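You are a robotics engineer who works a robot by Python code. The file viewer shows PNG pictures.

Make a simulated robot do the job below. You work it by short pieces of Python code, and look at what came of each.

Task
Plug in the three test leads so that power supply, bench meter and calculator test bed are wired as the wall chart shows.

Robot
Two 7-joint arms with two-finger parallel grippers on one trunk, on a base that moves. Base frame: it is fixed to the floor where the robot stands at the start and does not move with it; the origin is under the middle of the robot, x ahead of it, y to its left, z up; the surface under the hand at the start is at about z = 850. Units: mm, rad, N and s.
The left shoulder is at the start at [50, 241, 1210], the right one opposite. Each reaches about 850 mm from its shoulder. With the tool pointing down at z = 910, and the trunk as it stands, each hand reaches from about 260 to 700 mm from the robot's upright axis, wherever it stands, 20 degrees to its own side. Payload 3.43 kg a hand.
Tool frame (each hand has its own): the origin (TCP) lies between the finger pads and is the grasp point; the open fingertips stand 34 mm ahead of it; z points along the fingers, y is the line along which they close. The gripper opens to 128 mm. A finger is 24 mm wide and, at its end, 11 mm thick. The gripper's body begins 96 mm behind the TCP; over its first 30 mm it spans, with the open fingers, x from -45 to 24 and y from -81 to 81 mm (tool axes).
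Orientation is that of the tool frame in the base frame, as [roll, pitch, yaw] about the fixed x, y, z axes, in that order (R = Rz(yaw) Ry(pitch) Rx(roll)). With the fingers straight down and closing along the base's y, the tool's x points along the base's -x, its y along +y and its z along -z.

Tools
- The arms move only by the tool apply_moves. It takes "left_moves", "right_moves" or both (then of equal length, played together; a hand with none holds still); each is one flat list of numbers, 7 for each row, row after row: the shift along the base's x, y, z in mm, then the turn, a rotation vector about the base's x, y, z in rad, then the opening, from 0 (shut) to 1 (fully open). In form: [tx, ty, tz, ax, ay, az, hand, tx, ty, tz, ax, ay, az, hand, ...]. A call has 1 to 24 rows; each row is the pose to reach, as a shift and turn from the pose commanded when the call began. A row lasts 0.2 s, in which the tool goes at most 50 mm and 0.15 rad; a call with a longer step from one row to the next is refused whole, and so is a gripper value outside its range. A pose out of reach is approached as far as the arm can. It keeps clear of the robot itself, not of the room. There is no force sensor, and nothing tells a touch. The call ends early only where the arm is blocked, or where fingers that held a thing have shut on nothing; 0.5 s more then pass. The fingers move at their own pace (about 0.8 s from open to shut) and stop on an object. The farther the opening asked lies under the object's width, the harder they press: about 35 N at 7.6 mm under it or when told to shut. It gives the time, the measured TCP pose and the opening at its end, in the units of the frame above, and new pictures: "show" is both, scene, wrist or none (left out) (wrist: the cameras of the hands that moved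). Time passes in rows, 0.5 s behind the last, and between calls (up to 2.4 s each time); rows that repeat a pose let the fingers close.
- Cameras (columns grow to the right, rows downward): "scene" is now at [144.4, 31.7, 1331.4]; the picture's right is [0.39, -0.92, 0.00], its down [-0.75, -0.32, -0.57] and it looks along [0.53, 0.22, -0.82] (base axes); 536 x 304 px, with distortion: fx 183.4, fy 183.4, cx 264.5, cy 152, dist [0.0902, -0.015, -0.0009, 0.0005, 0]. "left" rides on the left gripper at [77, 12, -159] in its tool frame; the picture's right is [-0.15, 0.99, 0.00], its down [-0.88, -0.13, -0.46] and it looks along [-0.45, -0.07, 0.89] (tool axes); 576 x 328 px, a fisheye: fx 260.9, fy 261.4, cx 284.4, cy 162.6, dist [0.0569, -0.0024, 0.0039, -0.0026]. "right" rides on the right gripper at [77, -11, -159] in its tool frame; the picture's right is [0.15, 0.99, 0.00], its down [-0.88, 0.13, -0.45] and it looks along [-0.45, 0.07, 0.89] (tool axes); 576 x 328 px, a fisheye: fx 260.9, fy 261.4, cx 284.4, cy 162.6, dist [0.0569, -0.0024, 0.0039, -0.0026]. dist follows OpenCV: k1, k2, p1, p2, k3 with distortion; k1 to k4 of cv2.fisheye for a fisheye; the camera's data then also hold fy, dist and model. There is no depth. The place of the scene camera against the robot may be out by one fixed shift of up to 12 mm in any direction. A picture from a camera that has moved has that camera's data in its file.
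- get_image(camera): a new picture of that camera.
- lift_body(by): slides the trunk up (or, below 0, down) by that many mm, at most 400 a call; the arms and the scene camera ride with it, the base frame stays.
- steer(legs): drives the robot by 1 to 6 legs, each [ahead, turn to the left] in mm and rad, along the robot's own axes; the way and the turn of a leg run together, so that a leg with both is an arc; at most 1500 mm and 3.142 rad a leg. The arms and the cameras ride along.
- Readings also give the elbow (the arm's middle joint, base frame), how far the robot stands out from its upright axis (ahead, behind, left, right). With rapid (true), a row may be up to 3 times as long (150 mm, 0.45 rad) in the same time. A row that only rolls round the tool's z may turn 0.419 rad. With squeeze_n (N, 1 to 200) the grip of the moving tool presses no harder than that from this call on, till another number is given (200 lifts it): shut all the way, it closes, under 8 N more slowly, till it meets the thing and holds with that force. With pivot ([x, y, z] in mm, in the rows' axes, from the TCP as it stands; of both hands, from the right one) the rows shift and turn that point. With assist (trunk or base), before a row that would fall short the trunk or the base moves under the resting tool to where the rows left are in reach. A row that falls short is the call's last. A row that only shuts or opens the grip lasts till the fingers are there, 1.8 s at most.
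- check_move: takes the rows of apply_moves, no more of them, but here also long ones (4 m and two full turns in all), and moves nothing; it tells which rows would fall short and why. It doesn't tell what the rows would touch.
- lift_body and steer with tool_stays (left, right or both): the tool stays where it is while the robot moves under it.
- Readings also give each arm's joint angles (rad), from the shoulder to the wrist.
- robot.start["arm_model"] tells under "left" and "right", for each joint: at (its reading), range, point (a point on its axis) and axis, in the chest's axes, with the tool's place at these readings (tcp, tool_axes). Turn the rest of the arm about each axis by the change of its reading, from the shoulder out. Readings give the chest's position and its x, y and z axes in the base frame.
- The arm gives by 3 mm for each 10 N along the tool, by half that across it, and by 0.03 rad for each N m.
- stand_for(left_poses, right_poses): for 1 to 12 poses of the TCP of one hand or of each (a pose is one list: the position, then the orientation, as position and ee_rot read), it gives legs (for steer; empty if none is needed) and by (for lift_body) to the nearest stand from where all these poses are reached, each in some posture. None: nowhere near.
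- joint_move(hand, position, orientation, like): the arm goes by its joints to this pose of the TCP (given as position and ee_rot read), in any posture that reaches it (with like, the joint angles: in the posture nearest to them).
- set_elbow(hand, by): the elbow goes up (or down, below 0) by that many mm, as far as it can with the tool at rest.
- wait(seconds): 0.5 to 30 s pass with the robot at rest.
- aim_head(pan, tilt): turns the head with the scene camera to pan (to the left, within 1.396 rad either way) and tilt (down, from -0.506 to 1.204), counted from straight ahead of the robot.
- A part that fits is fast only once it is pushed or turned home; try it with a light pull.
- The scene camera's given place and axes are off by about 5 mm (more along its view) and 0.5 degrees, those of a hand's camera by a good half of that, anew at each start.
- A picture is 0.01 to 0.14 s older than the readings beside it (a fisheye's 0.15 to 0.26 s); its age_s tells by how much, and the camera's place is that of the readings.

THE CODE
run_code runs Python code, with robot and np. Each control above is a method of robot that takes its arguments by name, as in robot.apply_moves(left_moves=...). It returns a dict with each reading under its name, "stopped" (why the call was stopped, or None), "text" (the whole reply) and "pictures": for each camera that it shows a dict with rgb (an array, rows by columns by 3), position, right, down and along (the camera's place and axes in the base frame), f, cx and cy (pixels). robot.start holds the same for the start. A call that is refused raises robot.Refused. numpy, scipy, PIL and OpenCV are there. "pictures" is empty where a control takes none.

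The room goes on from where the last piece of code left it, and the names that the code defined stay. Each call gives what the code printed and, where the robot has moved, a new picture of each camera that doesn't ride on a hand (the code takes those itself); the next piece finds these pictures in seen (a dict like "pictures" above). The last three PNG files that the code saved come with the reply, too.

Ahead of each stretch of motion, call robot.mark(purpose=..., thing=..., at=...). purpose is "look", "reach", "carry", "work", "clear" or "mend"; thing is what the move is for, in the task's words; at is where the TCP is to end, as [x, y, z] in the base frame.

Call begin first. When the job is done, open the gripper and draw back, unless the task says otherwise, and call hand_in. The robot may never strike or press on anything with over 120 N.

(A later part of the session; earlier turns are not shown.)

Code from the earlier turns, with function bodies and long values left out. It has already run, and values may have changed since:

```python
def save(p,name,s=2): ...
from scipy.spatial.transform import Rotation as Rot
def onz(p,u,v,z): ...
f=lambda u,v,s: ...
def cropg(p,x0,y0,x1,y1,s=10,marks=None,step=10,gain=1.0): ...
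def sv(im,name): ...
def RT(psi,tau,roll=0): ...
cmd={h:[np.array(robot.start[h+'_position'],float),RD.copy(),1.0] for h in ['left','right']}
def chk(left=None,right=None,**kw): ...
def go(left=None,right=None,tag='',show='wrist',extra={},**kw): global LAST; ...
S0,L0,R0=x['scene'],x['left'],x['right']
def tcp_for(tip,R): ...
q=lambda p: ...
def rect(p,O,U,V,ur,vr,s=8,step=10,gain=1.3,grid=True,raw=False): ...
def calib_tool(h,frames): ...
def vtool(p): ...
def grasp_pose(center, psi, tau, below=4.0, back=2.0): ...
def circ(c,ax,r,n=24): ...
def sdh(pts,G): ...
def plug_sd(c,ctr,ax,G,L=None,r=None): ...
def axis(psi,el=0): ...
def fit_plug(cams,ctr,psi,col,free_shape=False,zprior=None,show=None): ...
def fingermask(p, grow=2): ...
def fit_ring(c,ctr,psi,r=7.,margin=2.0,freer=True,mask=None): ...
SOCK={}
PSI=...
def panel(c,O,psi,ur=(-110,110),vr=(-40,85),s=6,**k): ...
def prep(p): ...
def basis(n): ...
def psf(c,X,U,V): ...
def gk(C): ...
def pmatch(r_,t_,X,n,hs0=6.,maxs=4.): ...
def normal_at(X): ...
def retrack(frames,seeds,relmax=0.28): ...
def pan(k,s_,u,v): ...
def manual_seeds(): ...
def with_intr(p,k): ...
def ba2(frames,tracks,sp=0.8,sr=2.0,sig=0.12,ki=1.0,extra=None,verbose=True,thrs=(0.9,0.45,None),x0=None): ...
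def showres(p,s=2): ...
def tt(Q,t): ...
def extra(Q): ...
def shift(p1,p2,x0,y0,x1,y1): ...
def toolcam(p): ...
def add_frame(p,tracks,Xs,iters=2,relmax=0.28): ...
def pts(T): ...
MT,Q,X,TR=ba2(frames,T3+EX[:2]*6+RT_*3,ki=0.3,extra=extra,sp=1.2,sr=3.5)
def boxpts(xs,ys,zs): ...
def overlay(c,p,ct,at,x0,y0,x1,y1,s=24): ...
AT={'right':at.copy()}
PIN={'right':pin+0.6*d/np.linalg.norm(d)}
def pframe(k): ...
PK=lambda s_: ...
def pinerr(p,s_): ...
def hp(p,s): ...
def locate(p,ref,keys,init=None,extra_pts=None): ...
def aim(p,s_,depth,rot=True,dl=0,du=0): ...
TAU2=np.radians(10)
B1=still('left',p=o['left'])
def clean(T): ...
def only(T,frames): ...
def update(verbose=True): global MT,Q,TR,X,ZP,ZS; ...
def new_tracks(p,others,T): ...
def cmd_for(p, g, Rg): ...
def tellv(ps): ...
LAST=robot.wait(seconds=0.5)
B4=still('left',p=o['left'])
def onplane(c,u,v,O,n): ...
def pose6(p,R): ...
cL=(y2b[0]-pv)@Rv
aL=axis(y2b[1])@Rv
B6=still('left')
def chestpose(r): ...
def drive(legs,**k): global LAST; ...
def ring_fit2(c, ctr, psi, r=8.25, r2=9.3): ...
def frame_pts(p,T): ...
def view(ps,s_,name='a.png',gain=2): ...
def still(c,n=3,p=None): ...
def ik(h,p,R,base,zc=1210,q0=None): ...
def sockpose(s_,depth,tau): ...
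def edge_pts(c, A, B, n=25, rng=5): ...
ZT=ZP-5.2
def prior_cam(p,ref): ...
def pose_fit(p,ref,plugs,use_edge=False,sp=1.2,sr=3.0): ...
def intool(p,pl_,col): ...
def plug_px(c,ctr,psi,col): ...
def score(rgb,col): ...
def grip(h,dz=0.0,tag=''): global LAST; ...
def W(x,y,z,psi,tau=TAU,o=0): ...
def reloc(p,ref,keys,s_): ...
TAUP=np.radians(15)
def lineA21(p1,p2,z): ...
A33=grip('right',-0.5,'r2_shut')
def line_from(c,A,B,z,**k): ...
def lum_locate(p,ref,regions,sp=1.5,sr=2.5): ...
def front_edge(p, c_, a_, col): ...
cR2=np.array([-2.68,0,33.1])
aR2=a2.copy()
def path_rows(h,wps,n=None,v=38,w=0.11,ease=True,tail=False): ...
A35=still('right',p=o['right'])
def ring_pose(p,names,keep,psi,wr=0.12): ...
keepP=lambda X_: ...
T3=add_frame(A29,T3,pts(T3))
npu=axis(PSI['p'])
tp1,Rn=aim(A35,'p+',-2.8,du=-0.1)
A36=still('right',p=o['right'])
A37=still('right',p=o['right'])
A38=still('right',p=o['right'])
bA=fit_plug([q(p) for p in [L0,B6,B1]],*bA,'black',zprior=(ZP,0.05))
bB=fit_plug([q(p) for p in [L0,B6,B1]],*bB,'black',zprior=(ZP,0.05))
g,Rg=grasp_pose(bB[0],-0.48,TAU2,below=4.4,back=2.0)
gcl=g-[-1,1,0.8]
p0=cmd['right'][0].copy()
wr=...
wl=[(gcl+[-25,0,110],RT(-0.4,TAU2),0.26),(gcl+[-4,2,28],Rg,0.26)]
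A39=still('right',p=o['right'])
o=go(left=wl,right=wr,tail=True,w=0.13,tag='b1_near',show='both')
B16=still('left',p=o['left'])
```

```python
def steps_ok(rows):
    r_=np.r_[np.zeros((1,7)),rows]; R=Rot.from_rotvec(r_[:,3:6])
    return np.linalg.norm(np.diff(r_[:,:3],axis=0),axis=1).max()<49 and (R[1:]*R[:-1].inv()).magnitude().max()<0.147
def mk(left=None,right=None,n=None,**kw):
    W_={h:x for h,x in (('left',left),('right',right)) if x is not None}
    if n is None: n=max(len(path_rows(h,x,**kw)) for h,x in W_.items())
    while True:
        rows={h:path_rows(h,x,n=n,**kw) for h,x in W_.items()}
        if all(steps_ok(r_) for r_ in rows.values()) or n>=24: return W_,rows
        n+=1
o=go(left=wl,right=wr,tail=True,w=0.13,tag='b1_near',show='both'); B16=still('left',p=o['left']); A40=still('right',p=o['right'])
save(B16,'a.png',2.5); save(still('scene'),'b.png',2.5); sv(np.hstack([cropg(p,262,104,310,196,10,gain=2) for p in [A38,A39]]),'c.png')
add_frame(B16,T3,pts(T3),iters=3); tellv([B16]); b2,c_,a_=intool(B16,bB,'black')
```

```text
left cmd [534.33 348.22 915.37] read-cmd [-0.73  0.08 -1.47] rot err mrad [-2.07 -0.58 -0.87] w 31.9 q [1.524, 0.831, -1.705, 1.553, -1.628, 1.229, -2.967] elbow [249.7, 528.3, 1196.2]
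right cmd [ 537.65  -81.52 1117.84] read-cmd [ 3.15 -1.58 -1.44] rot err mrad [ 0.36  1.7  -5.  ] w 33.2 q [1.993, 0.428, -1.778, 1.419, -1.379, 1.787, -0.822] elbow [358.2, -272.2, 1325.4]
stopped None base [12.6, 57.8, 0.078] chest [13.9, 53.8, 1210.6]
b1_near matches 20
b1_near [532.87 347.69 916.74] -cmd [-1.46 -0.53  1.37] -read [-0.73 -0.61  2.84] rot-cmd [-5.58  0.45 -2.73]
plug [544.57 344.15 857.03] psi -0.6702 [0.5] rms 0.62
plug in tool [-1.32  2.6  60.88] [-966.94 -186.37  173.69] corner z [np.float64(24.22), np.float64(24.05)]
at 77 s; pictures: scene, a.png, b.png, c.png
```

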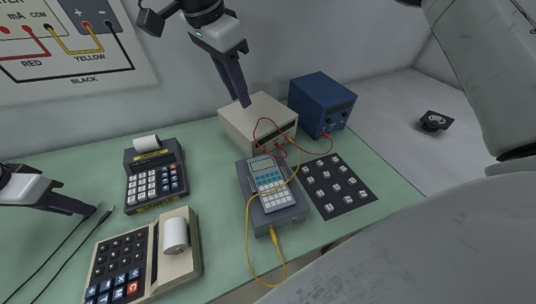

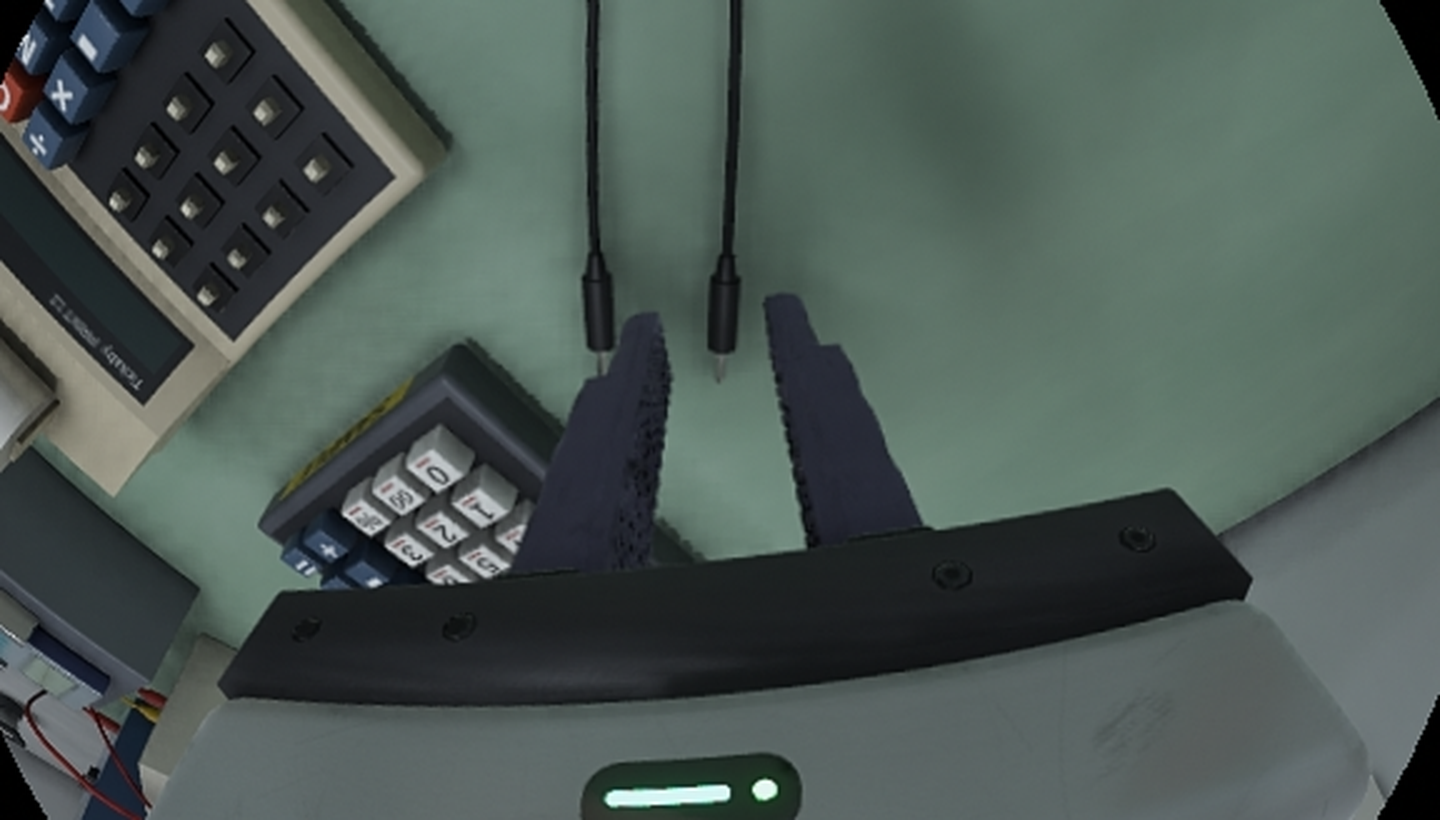

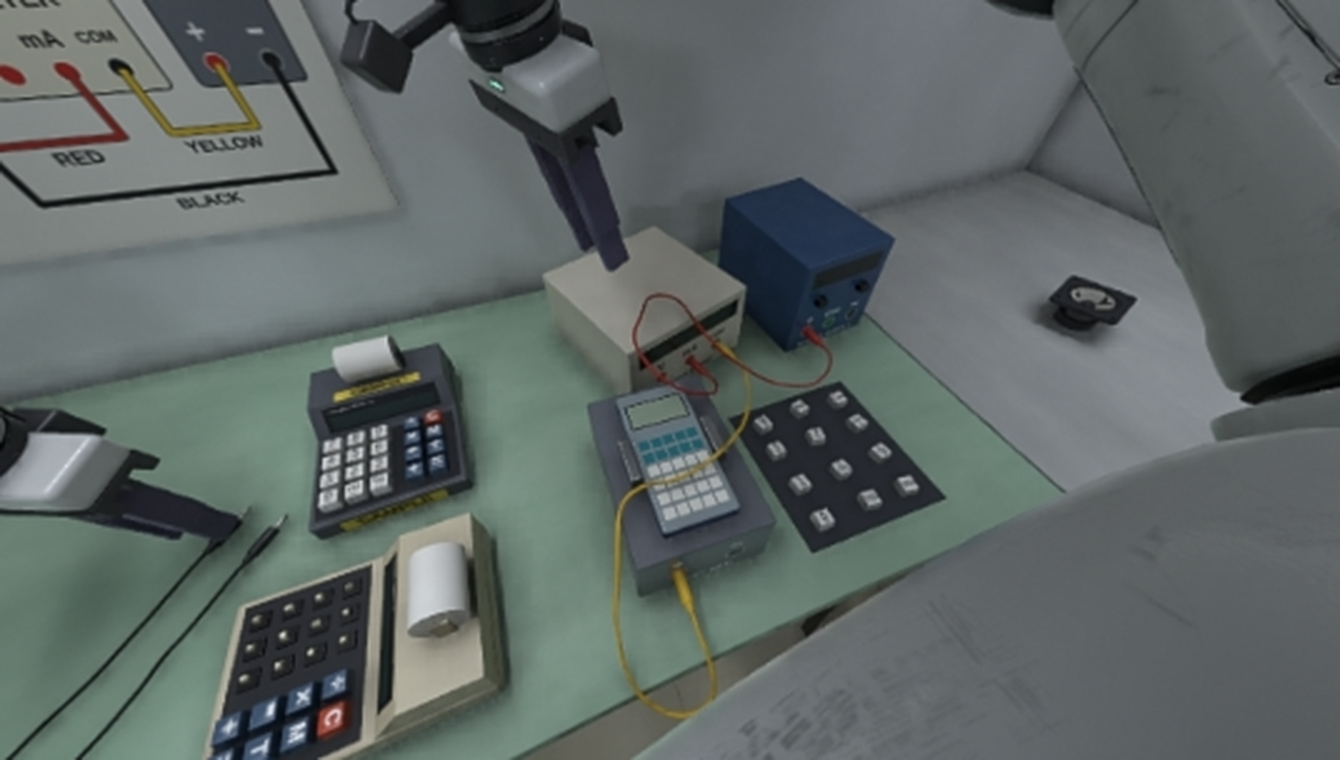

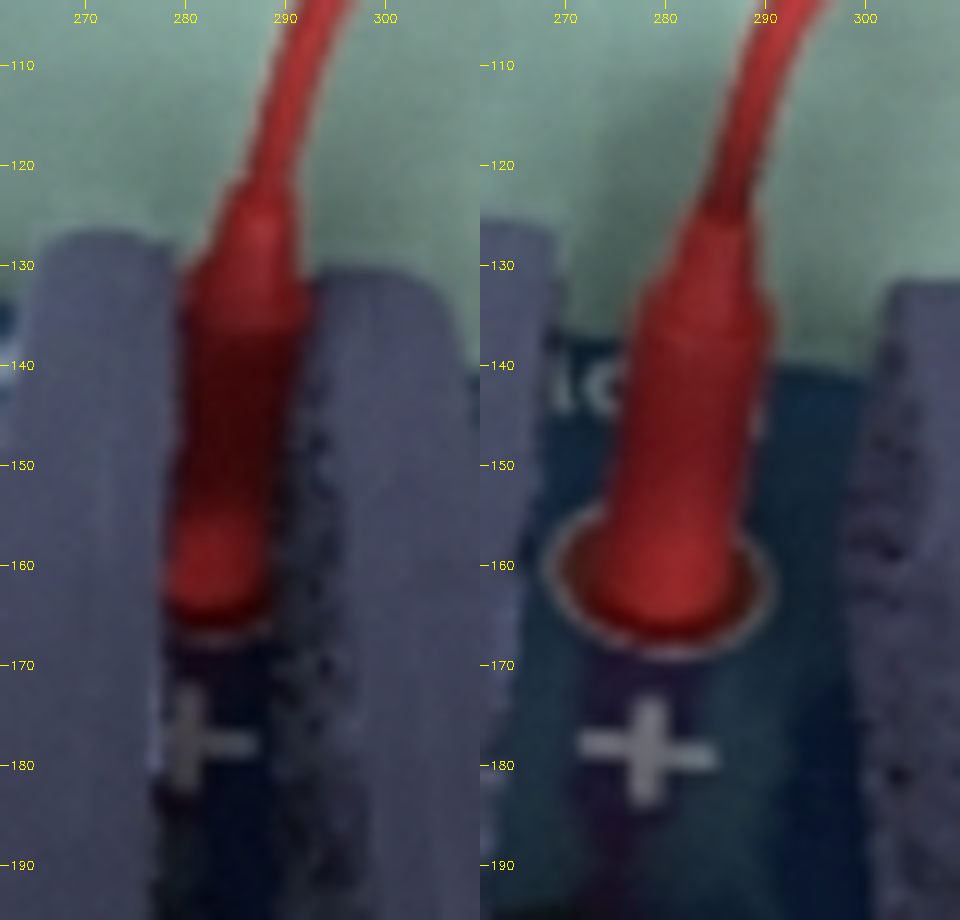

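```python
g,Rg=grasp_pose(b2[0],-0.475,TAU2,below=4.3,back=2.0); gcl=cmd_for(B16,g,Rg); print(gcl-cmd['left'][0])
o=go(left=[(gcl+[0,0,10],Rg,0.22),(gcl,Rg,0.2)],n=4,tail=True,tag='b1_at'); B17=still('left',p=o['left'])
assert LAST['stopped'] is None
T3=add_frame(B16,T3,pts(T3),iters=3)
bA2=fit_plug([q(B16)],*bA,'black',zprior=(ZP,0.01))
pose_fit(B17,B16,[(*b2,'black')]); b3,c_,a_=intool(B17,b2,'black')
assert abs(c_[1])<3 and c_[2]<36
B18=grip('left',0,'b1_shut'); print('bg',shift(B17,B18,30,20,150,130))
pose_fit(B18,B17,[(*bA2,'black')]); tellv([B16,B17,B18]); pv,Rv=vtool(B18); print((b3[0]-pv)@Rv,'corner',(pv+Rv@[12,0,34])[2]-ZP)
sv(np.hstack([cropg(p,262,100,312,190,9,gain=2.2) for p in [B17,B18,B4]]),'a.png')
```

```text
[  4.69   0.28 -28.46]
left cmd [539.02 348.49 886.91] read-cmd [-0.52 -0.19 -0.81] rot err mrad [-1.57  2.53 -4.04] w 25.7 q [1.471, 0.803, -1.716, 1.503, -1.649, 1.18, -2.985] elbow [257.0, 523.1, 1184.3]
stopped None base [12.6, 57.8, 0.078] chest [13.8, 53.8, 1210.6]
b1_near matches 20
plug [517.63 309.8  857.03] psi -0.6704 [0.63] rms 0.98
b1_at matches 3
pose_fit [-0.95  1.23  2.04 -1.89  0.1  -2.7 ] sd [0.64 0.51 0.46 2.81 2.49 1.91] rms 0.88 3 0
plug [544.69 343.95 857.03] psi -0.6742 [0.4] rms 1.08
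plug in tool [-2.68  0.83 32.66] [-967.   -188.2   171.66] corner z [np.float64(-3.74), np.float64(-3.97)]
left cmd [539.02 348.49 886.91] read-cmd [-0.62 -0.19 -0.91] rot err mrad [-1.57  2.53 -4.04] w 9.4 q [1.471, 0.805, -1.717, 1.503, -1.651, 1.178, -2.985] elbow [254.2, 524.8, 1183.6]
stopped None base [12.6, 57.8, 0.078] chest [13.9, 53.8, 1210.6]
bg (array([-1.44,  0.94], dtype=float32), 0.9954271307722564)
b1_shut matches 4
pose_fit [ 0.31  1.07 -0.46 -0.61 -0.49 -0.06] sd [0.58 0.41 0.48 2.31 2.35 1.79] rms 0.65 4 0
b1_near [532.87 347.69 916.74] -cmd [-1.46 -0.53  1.37] -read [-0.73 -0.61  2.84] rot-cmd [-5.58  0.45 -2.73]
b1_at [537.1  347.34 888.74] -cmd [-1.92 -1.16  1.83] -read [-1.4  -0.96  2.64] rot-cmd [-7.81  4.76 -9.8 ]
b1_shut [537.41 348.36 888.28] -cmd [-1.61 -0.14  1.36] -read [-0.99  0.06  2.28] rot-cmd [-8.28  4.1  -9.67]
[-2.93 -0.21 32.25] corner -4.319164256669637
at 80 s; pictures: scene, a.png
```

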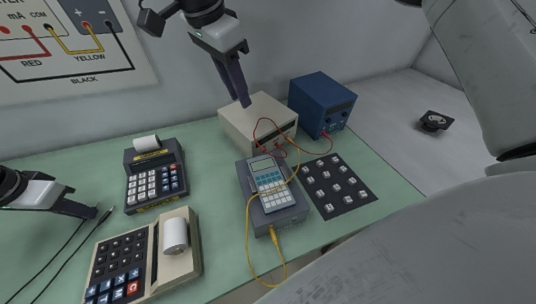

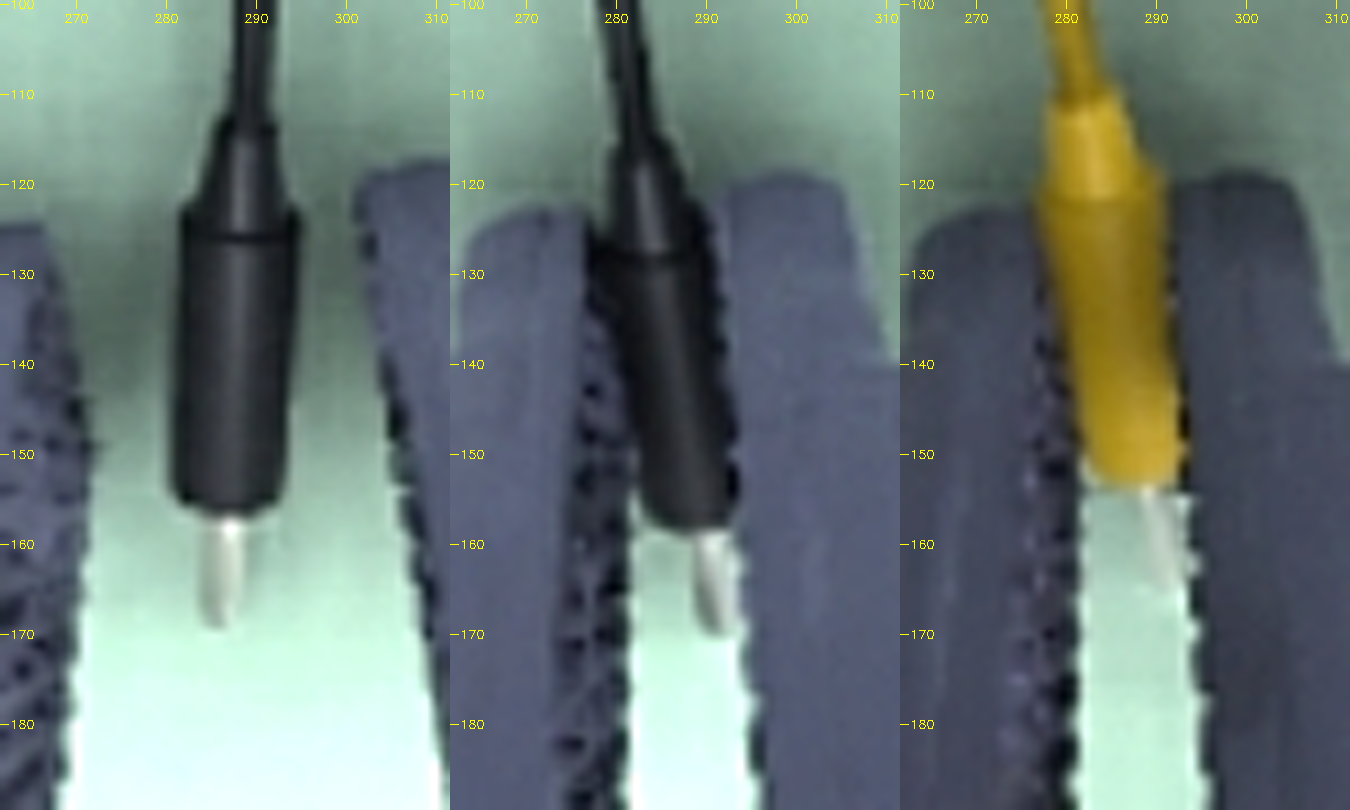

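```python
aL2=axis(np.arctan2(-Rv[1,0],-Rv[0,0]))@Rv; aL2[1]=0; aL2/=np.linalg.norm(aL2)
cL2=np.array([-2.93,0,32.25]); eY=front_edge(B4,cL,aL,'yellow'); eB=front_edge(B18,cL2,aL2,'black'); print(eY,eB); cL2=cL2+(eB-14.07)*aL2; print(cL2,aL2)
AT['left']=aL2; PIN['left']=cL2+28.7*aL2+[0,0.1,0]
Rt=RT(PSI['t'],np.arcsin(aL2[2]))
robot.mark(purpose='carry',thing='black test lead, first plug to test bed -',at=list(map(float,SOCK['t-']-Rt@PIN['left'])))
wl=[W(532,358,910,-0.44,TAU2),W(490,400,1020,-0.2,TAU2),W(445,425,1100,-0.05,TAU2)]
chk(left=wl)
o=go(left=wl,tag='b1_lift',show='both')
robot.mark(purpose='reach',thing='black test lead, second plug',at=list(map(float,grasp_pose(*bA2,TAUP)[0])))
o=drive([[0,0.66]]); S14=still('scene',p=o['scene']); save(S14,'a.png',2.5); A41=still('right'); save(A41,'b.png',2.5); B19=still('left')
sv(np.hstack([overlay(dict(q(B18),rgb=p['rgb']),B18,cL2,aL2,268,106,303,180,10) for p in [B18,B19]]),'c.png')
```

```text
14.075 15.225
[-4.07  0.   32.45] [-0.98  0.    0.17]
9 rows: every row is in reach
left cmd [ 439.1   425.3  1133.48] read-cmd [-2.2  -0.6  -1.58] rot err mrad [ 1.4  -3.54  2.69] w 9.4 q [1.934, 1.14, -1.52, 1.819, -1.421, 1.752, -2.569] elbow [156.2, 578.7, 1264.2]
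stopped None base [12.6, 57.8, 0.078] chest [13.2, 53.7, 1210.7]
left cmd [ 123.08  608.2  1133.48] read-cmd [ 0.92 -0.7  -2.48] rot err mrad [ 1.89 -1.69  2.32] w 9.4 q [1.932, 1.14, -1.52, 1.819, -1.422, 1.751, -2.569] elbow [-193.0, 564.6, 1262.7]
right cmd [ 510.78  267.22 1117.84] read-cmd [ 3.82  0.78 -1.64] rot err mrad [-1.52  2.14 -4.64] w 33.2 q [1.995, 0.429, -1.777, 1.419, -1.379, 1.791, -0.826] elbow [484.7, 8.1, 1324.2]
stopped None base [15.3, 51.6, 0.736] chest [13.0, 53.8, 1210.7]
at 84 s; pictures: scene, a.png, b.png, c.png
```

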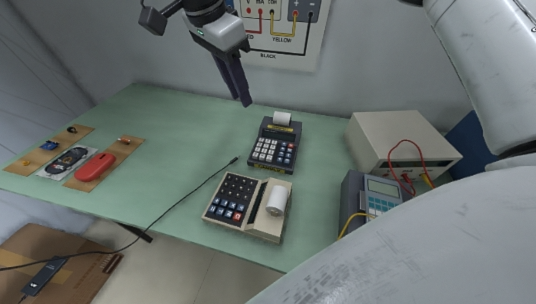

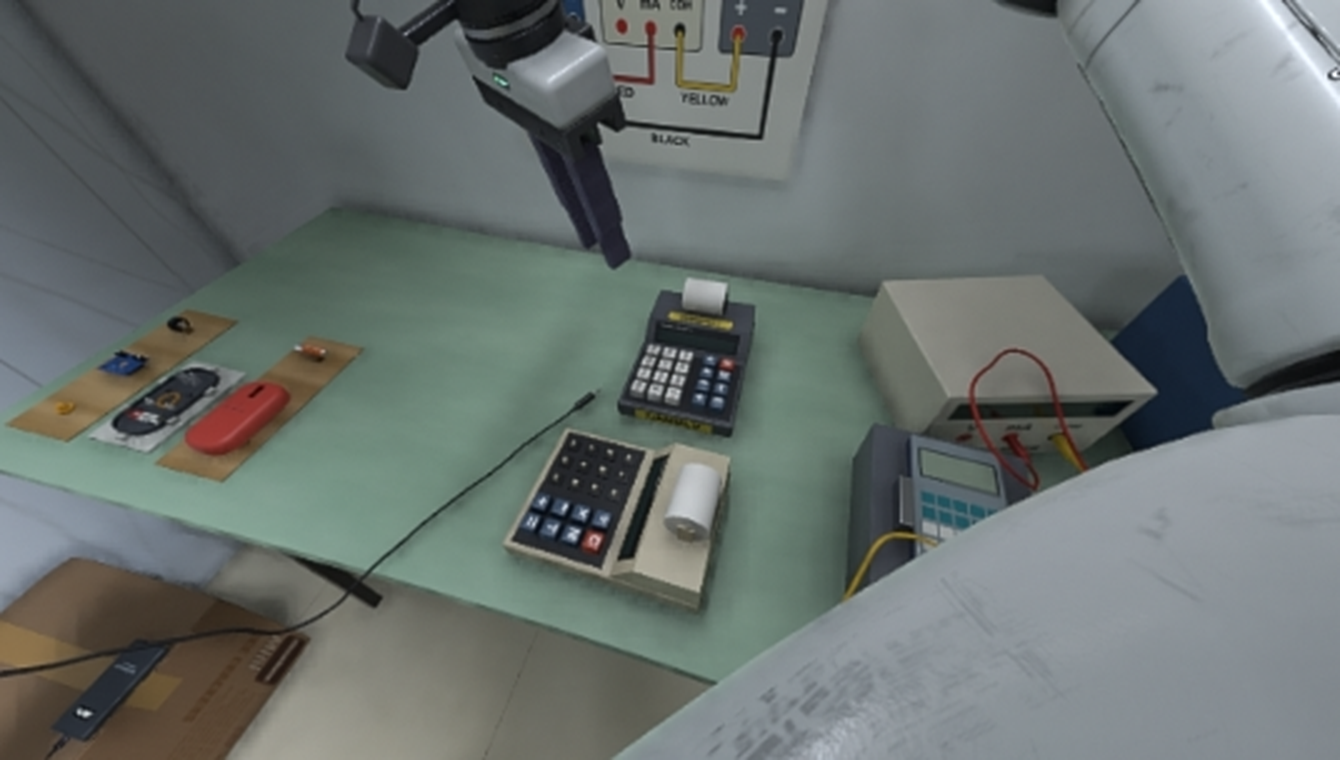

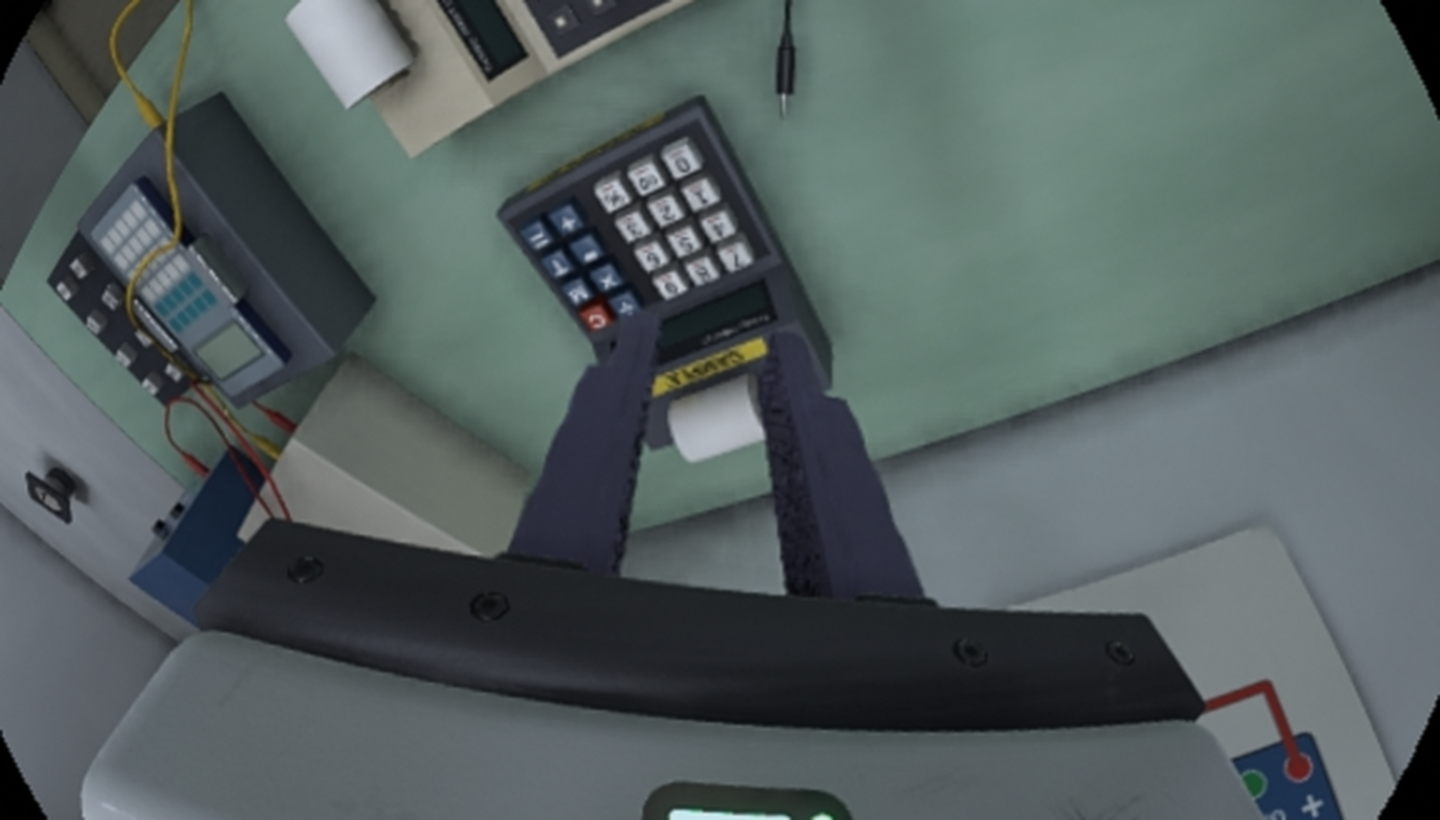

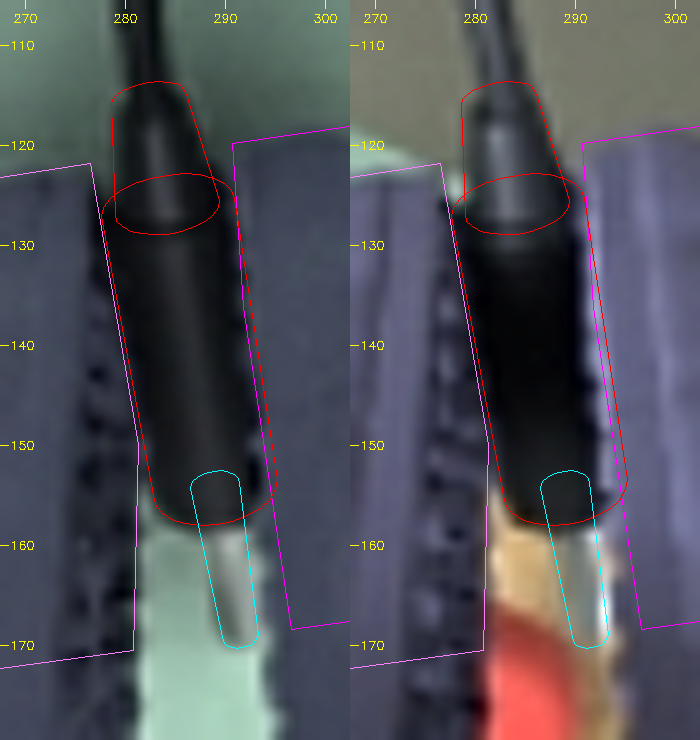

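```python
T3=add_frame(A41,T3,pts(T3),iters=3); tellv([A41])
bA3=fit_plug([q(A41)],onz(q(A41),*f(785,70,2.5),ZP),-0.6,'black',zprior=(ZP,0.01))
print('calculator corner',onz(q(A41),*f(703,97,2.5),ZT+10))
g,Rg=grasp_pose(*bA3,TAUP,below=4.5,back=2.3); gc=cmd_for(A41,g,Rg)
wr=[(gc+[-6,2,100],Rg,0.25),(gc+[0,0,14],Rg,0.21)]
chk(right=wr+[(gc,Rg,0.2)])
o=go(right=wr,tail=True,tag='b2_near'); A42=still('right',p=o['right']); save(A42,'a.png',2.5)
T3=add_frame(A42,T3,pts(T3),iters=3); tellv([A42]); b4,c_,a_=intool(A42,bA3,'black')
```

```text
still matches 165
still [ 516.03  265.47 1117.81] -cmd [ 5.25 -1.75 -0.03] -read [ 1.43 -2.53  1.61] rot-cmd [-1.26  3.34 -6.43]
plug [504.14 309.62 857.03] psi -0.5000 [0.56] rms 0.57
calculator corner [495.4  259.89 861.77]
8 rows: every row is in reach
right cmd [489.29 316.78 902.52] read-cmd [ 3.61  0.92 -2.32] rot err mrad [ 0.4  -0.45 -6.4 ] w 27.3 q [1.621, 0.278, -1.918, 1.354, -1.644, 1.435, -0.803] elbow [482.5, 63.9, 1217.1]
stopped None base [15.3, 51.6, 0.738] chest [13.1, 53.7, 1210.7]
b2_near matches 12
b2_near [494.2  317.   902.88] -cmd [4.91 0.22 0.36] -read [ 1.3  -0.7   2.68] rot-cmd [ -7.61  21.9  -11.62]
plug [502.92 310.28 857.03] psi -0.5039 [0.7] rms 0.75
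plug in tool [ 0.62 -0.8  47.15] [-969.82    7.67  243.71] corner z [np.float64(10.19), np.float64(9.72)]
at 86 s; pictures: scene, a.png
```

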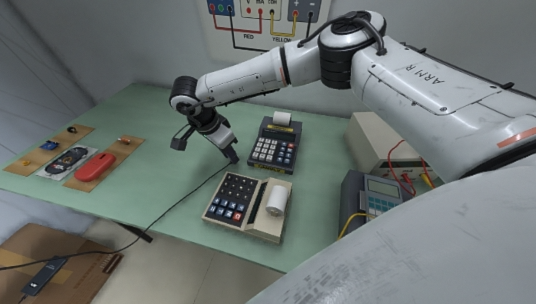

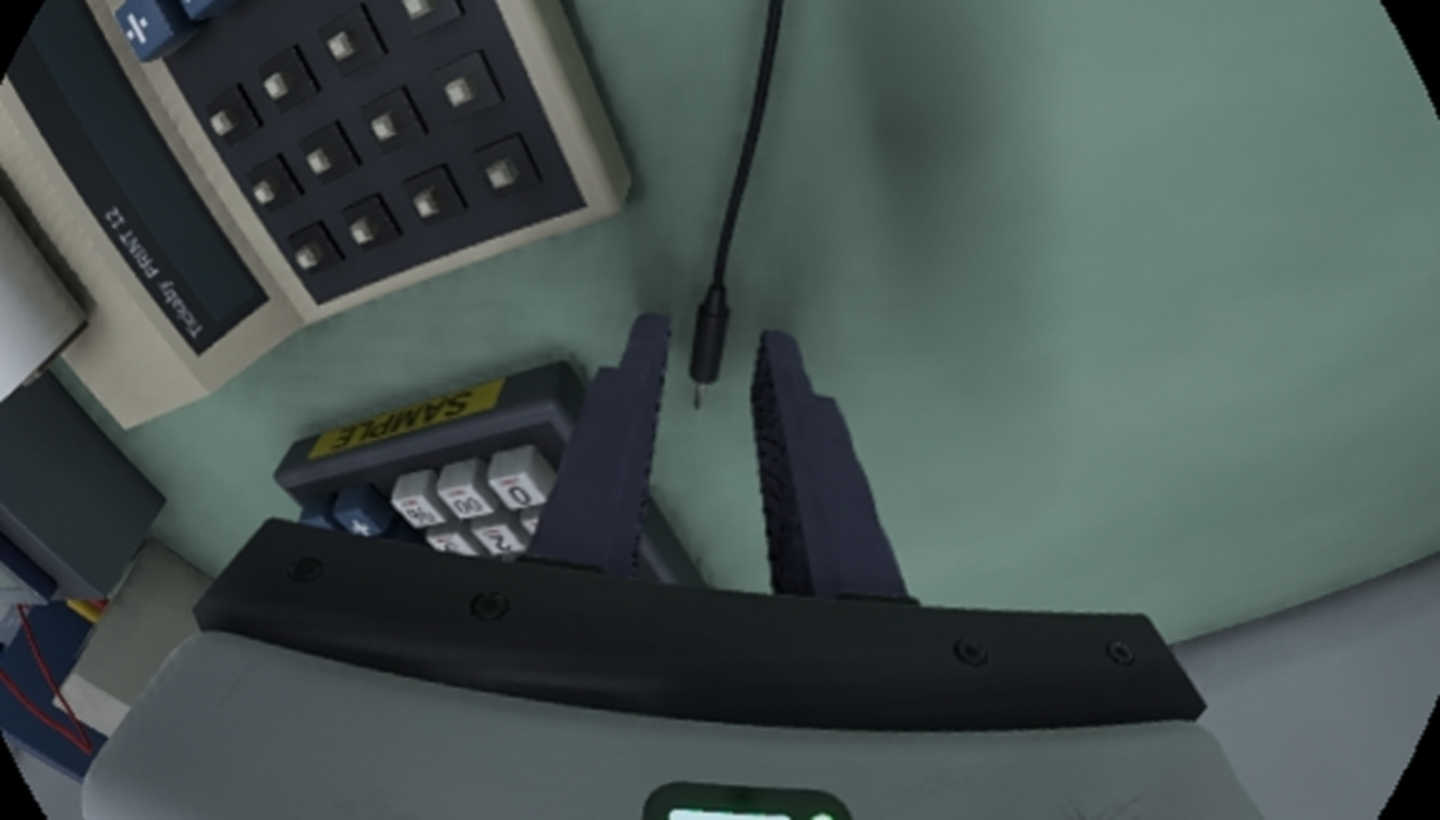

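```python
T3=[[k for k in t if k[0]!=A42['id']] for t in T3]
pose_fit(A42,A41,[(*bA3,'black')],sp=1.2,sr=1.5); tellv([A42]); b4,c_,a_=intool(A42,bA3,'black')
g,Rg2=grasp_pose(*b4,TAUP,below=5.0,back=2.3); gc=cmd_for(A42,g+34*Rg2[:,2]-34*Rg[:,2],Rg); print(gc-cmd['right'][0],gc)
assert 886.5<gc[2]<889 and np.linalg.norm((gc-cmd['right'][0])[:2])<4
o=go(right=[(gc,Rg,0.19)],n=3,tag='b2_at')
A43=grip('right',0,'b2_shut')
sv(np.hstack([cropg(p,262,104,310,190,9,gain=2.2) for p in [A42,A43,A33]]),'a.png')
```

```text
b2_near matches 12
pose_fit [-1.53  0.19  1.04 -0.11  0.97 -0.64] sd [0.31 0.28 0.35 1.32 1.52 1.16] rms 3.61 12 0
b2_near [493.71 316.15 903.29] -cmd [ 4.41 -0.63  0.77] -read [ 0.81 -1.55  3.09] rot-cmd [ 0.85  2.48 -6.12]
plug [503.73 309.68 857.03] psi -0.4983 [0.67] rms 0.75
plug in tool [ 0.35 -0.77 47.77] [-966.57    7.89  256.32] corner z [np.float64(10.33), np.float64(10.32)]
[  0.39  -1.13 -15.29] [489.68 315.65 887.23]
right cmd [489.68 315.65 887.23] read-cmd [ 3.72  1.05 -1.33] rot err mrad [ 0.4  -0.45 -6.4 ] w 24.3 q [1.597, 0.276, -1.929, 1.349, -1.663, 1.414, -0.796] elbow [483.6, 63.7, 1212.4]
stopped None base [15.3, 51.6, 0.738] chest [13.2, 53.7, 1210.7]
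right cmd [489.68 315.65 887.23] read-cmd [ 3.72  1.05 -1.33] rot err mrad [ 0.4  -0.45 -6.4 ] w 9.7 q [1.597, 0.276, -1.929, 1.349, -1.663, 1.414, -0.796] elbow [483.6, 63.7, 1212.4]
stopped None base [15.3, 51.6, 0.738] chest [13.2, 53.7, 1210.7]
at 88 s; pictures: scene, a.png
```

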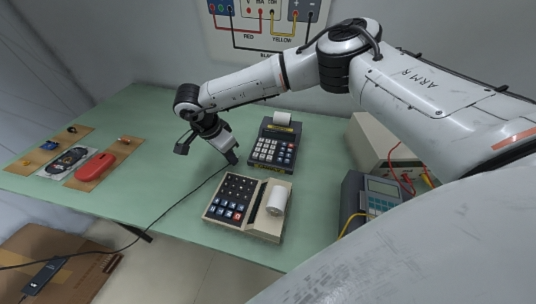

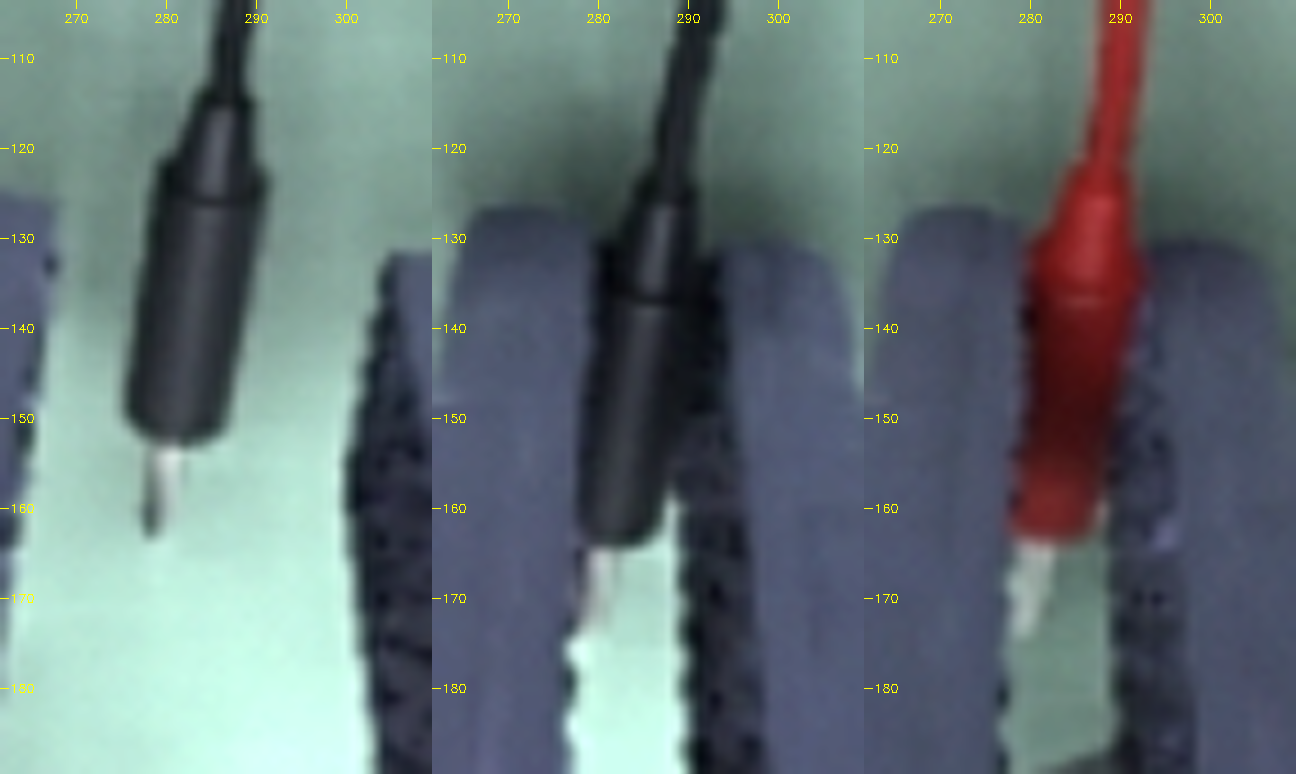

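```python
import inspect
Q[A43['id']]=prior_cam(A43,A42)
fe=front_edge(A43,cR2,aR2,'black'); print(fe)
print(cmd)
print(AT,PIN,cR2,aR2,cL2,aL2)
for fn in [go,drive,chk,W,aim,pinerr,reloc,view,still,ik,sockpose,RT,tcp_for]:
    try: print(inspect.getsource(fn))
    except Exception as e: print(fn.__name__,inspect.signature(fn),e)
save(A43,'a43',2)
```

```text
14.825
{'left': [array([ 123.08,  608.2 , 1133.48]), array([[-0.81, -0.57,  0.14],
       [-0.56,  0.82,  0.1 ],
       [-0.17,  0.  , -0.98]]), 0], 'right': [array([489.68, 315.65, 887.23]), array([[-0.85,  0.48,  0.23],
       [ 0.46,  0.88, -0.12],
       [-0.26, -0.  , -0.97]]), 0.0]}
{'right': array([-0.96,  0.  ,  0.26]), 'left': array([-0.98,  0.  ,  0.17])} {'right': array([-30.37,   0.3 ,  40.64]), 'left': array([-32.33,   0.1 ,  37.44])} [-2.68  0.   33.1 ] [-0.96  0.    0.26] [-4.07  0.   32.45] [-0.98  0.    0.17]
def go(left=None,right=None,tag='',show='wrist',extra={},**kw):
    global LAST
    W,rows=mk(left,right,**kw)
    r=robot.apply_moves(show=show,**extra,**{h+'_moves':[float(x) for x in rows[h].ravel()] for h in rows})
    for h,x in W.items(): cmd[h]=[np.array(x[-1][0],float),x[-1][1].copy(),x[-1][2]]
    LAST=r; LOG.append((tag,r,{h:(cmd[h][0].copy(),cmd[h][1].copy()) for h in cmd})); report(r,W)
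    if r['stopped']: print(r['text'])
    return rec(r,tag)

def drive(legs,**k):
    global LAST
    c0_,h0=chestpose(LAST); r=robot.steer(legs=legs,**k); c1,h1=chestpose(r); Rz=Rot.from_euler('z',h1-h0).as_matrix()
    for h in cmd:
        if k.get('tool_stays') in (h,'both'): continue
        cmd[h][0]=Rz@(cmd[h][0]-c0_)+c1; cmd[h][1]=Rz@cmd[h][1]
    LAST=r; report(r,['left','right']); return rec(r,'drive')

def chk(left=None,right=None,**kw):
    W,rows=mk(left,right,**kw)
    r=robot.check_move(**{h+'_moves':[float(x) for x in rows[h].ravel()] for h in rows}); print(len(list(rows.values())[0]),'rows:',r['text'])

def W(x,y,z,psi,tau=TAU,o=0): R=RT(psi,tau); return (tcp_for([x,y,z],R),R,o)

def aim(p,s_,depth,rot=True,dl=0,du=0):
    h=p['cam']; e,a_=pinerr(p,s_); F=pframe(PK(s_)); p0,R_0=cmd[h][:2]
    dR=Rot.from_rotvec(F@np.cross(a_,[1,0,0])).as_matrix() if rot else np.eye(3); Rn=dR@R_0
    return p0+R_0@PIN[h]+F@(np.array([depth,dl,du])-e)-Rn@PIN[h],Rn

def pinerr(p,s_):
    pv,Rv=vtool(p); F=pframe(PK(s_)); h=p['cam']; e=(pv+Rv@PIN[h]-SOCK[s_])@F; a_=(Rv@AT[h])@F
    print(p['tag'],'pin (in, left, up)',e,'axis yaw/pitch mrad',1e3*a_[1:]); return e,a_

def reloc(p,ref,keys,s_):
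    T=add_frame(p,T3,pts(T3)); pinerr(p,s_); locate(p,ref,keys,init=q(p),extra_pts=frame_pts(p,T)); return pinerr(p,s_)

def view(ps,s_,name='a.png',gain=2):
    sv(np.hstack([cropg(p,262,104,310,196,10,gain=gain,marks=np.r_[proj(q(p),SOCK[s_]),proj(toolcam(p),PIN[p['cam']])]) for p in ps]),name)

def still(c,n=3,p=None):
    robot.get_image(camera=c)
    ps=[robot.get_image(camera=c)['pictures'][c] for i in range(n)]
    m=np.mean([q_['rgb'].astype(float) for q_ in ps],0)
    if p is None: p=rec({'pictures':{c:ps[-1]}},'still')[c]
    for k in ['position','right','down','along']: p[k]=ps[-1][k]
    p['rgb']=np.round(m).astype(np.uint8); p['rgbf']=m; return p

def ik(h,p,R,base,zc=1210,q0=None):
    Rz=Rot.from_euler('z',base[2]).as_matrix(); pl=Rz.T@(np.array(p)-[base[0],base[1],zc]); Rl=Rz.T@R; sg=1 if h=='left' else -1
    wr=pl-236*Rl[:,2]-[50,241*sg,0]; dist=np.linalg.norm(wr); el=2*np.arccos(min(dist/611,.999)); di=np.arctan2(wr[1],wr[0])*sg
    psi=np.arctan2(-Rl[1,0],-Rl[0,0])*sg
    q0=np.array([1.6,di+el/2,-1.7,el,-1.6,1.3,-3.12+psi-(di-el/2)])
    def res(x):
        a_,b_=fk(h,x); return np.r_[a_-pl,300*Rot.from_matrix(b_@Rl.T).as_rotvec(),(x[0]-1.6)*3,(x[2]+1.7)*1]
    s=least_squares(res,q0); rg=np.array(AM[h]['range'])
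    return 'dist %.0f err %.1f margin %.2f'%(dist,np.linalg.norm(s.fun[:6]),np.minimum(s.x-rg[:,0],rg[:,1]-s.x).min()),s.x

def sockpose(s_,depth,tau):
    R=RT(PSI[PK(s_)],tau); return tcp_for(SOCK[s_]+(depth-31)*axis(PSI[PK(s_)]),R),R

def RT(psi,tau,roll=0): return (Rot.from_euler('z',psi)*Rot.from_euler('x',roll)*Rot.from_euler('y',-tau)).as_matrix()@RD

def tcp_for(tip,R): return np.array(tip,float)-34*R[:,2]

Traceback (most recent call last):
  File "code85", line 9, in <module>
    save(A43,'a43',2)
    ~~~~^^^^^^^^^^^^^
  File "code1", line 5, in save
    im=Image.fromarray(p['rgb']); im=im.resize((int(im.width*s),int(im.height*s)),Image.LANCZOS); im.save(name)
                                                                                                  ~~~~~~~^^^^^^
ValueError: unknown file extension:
at 88 s; pictures: none, as the robot has not moved
```

```python
c=cR2+(fe-14.07)*aR2; cR3=c.copy(); AT['right']=aR2; PIN['right']=c+28.7*aR2+[0,0.2,0]
print(PIN)
print(LAST['text'])
s=robot.get_image(camera='scene')['pictures']['scene']; save(s,'s.png',2)
l=robot.get_image(camera='left')['pictures']['left']; save(l,'l.png',2)
save(A43,'a43.png',2)
```

```text
{'right': array([-31.1 ,   0.2 ,  40.84]), 'left': array([-32.33,   0.1 ,  37.44])}
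clock: 88.1
left_position: [123.9, 607.4, 1131.1]
left_ee_rot: [3.141, 0.177, -2.532]
left_width: 9.4
left_joint angles: [1.932, 1.14, -1.52, 1.819, -1.422, 1.751, -2.571]
left_elbow: [-194.0, 556.2, 1263.2]
right_position: [493.4, 316.7, 885.9]
right_ee_rot: [3.141, 0.262, 2.635]
right_width: 9.7
right_joint angles: [1.597, 0.276, -1.929, 1.349, -1.663, 1.414, -0.796]
right_elbow: [483.6, 63.7, 1212.4]
right joints allow a turn about the tool's z of: [3.84, -2.094]
trunk travel left (down, up): [-381.0, 20.0]
robot x, y, heading: [15.3, 51.6, 0.738]
stands out: [592.0, 280.0, 577.0, 378.0]
chest position: [13.2, 53.7, 1210.7]
chest axes: [[0.74, 0.6726, 0.0], [-0.6726, 0.74, 0.0], [0.0, 0.0, 1.0]]
head pan, tilt: [-0.501, 0.85]
at 88 s; pictures: s.png, l.png, a43.png
```

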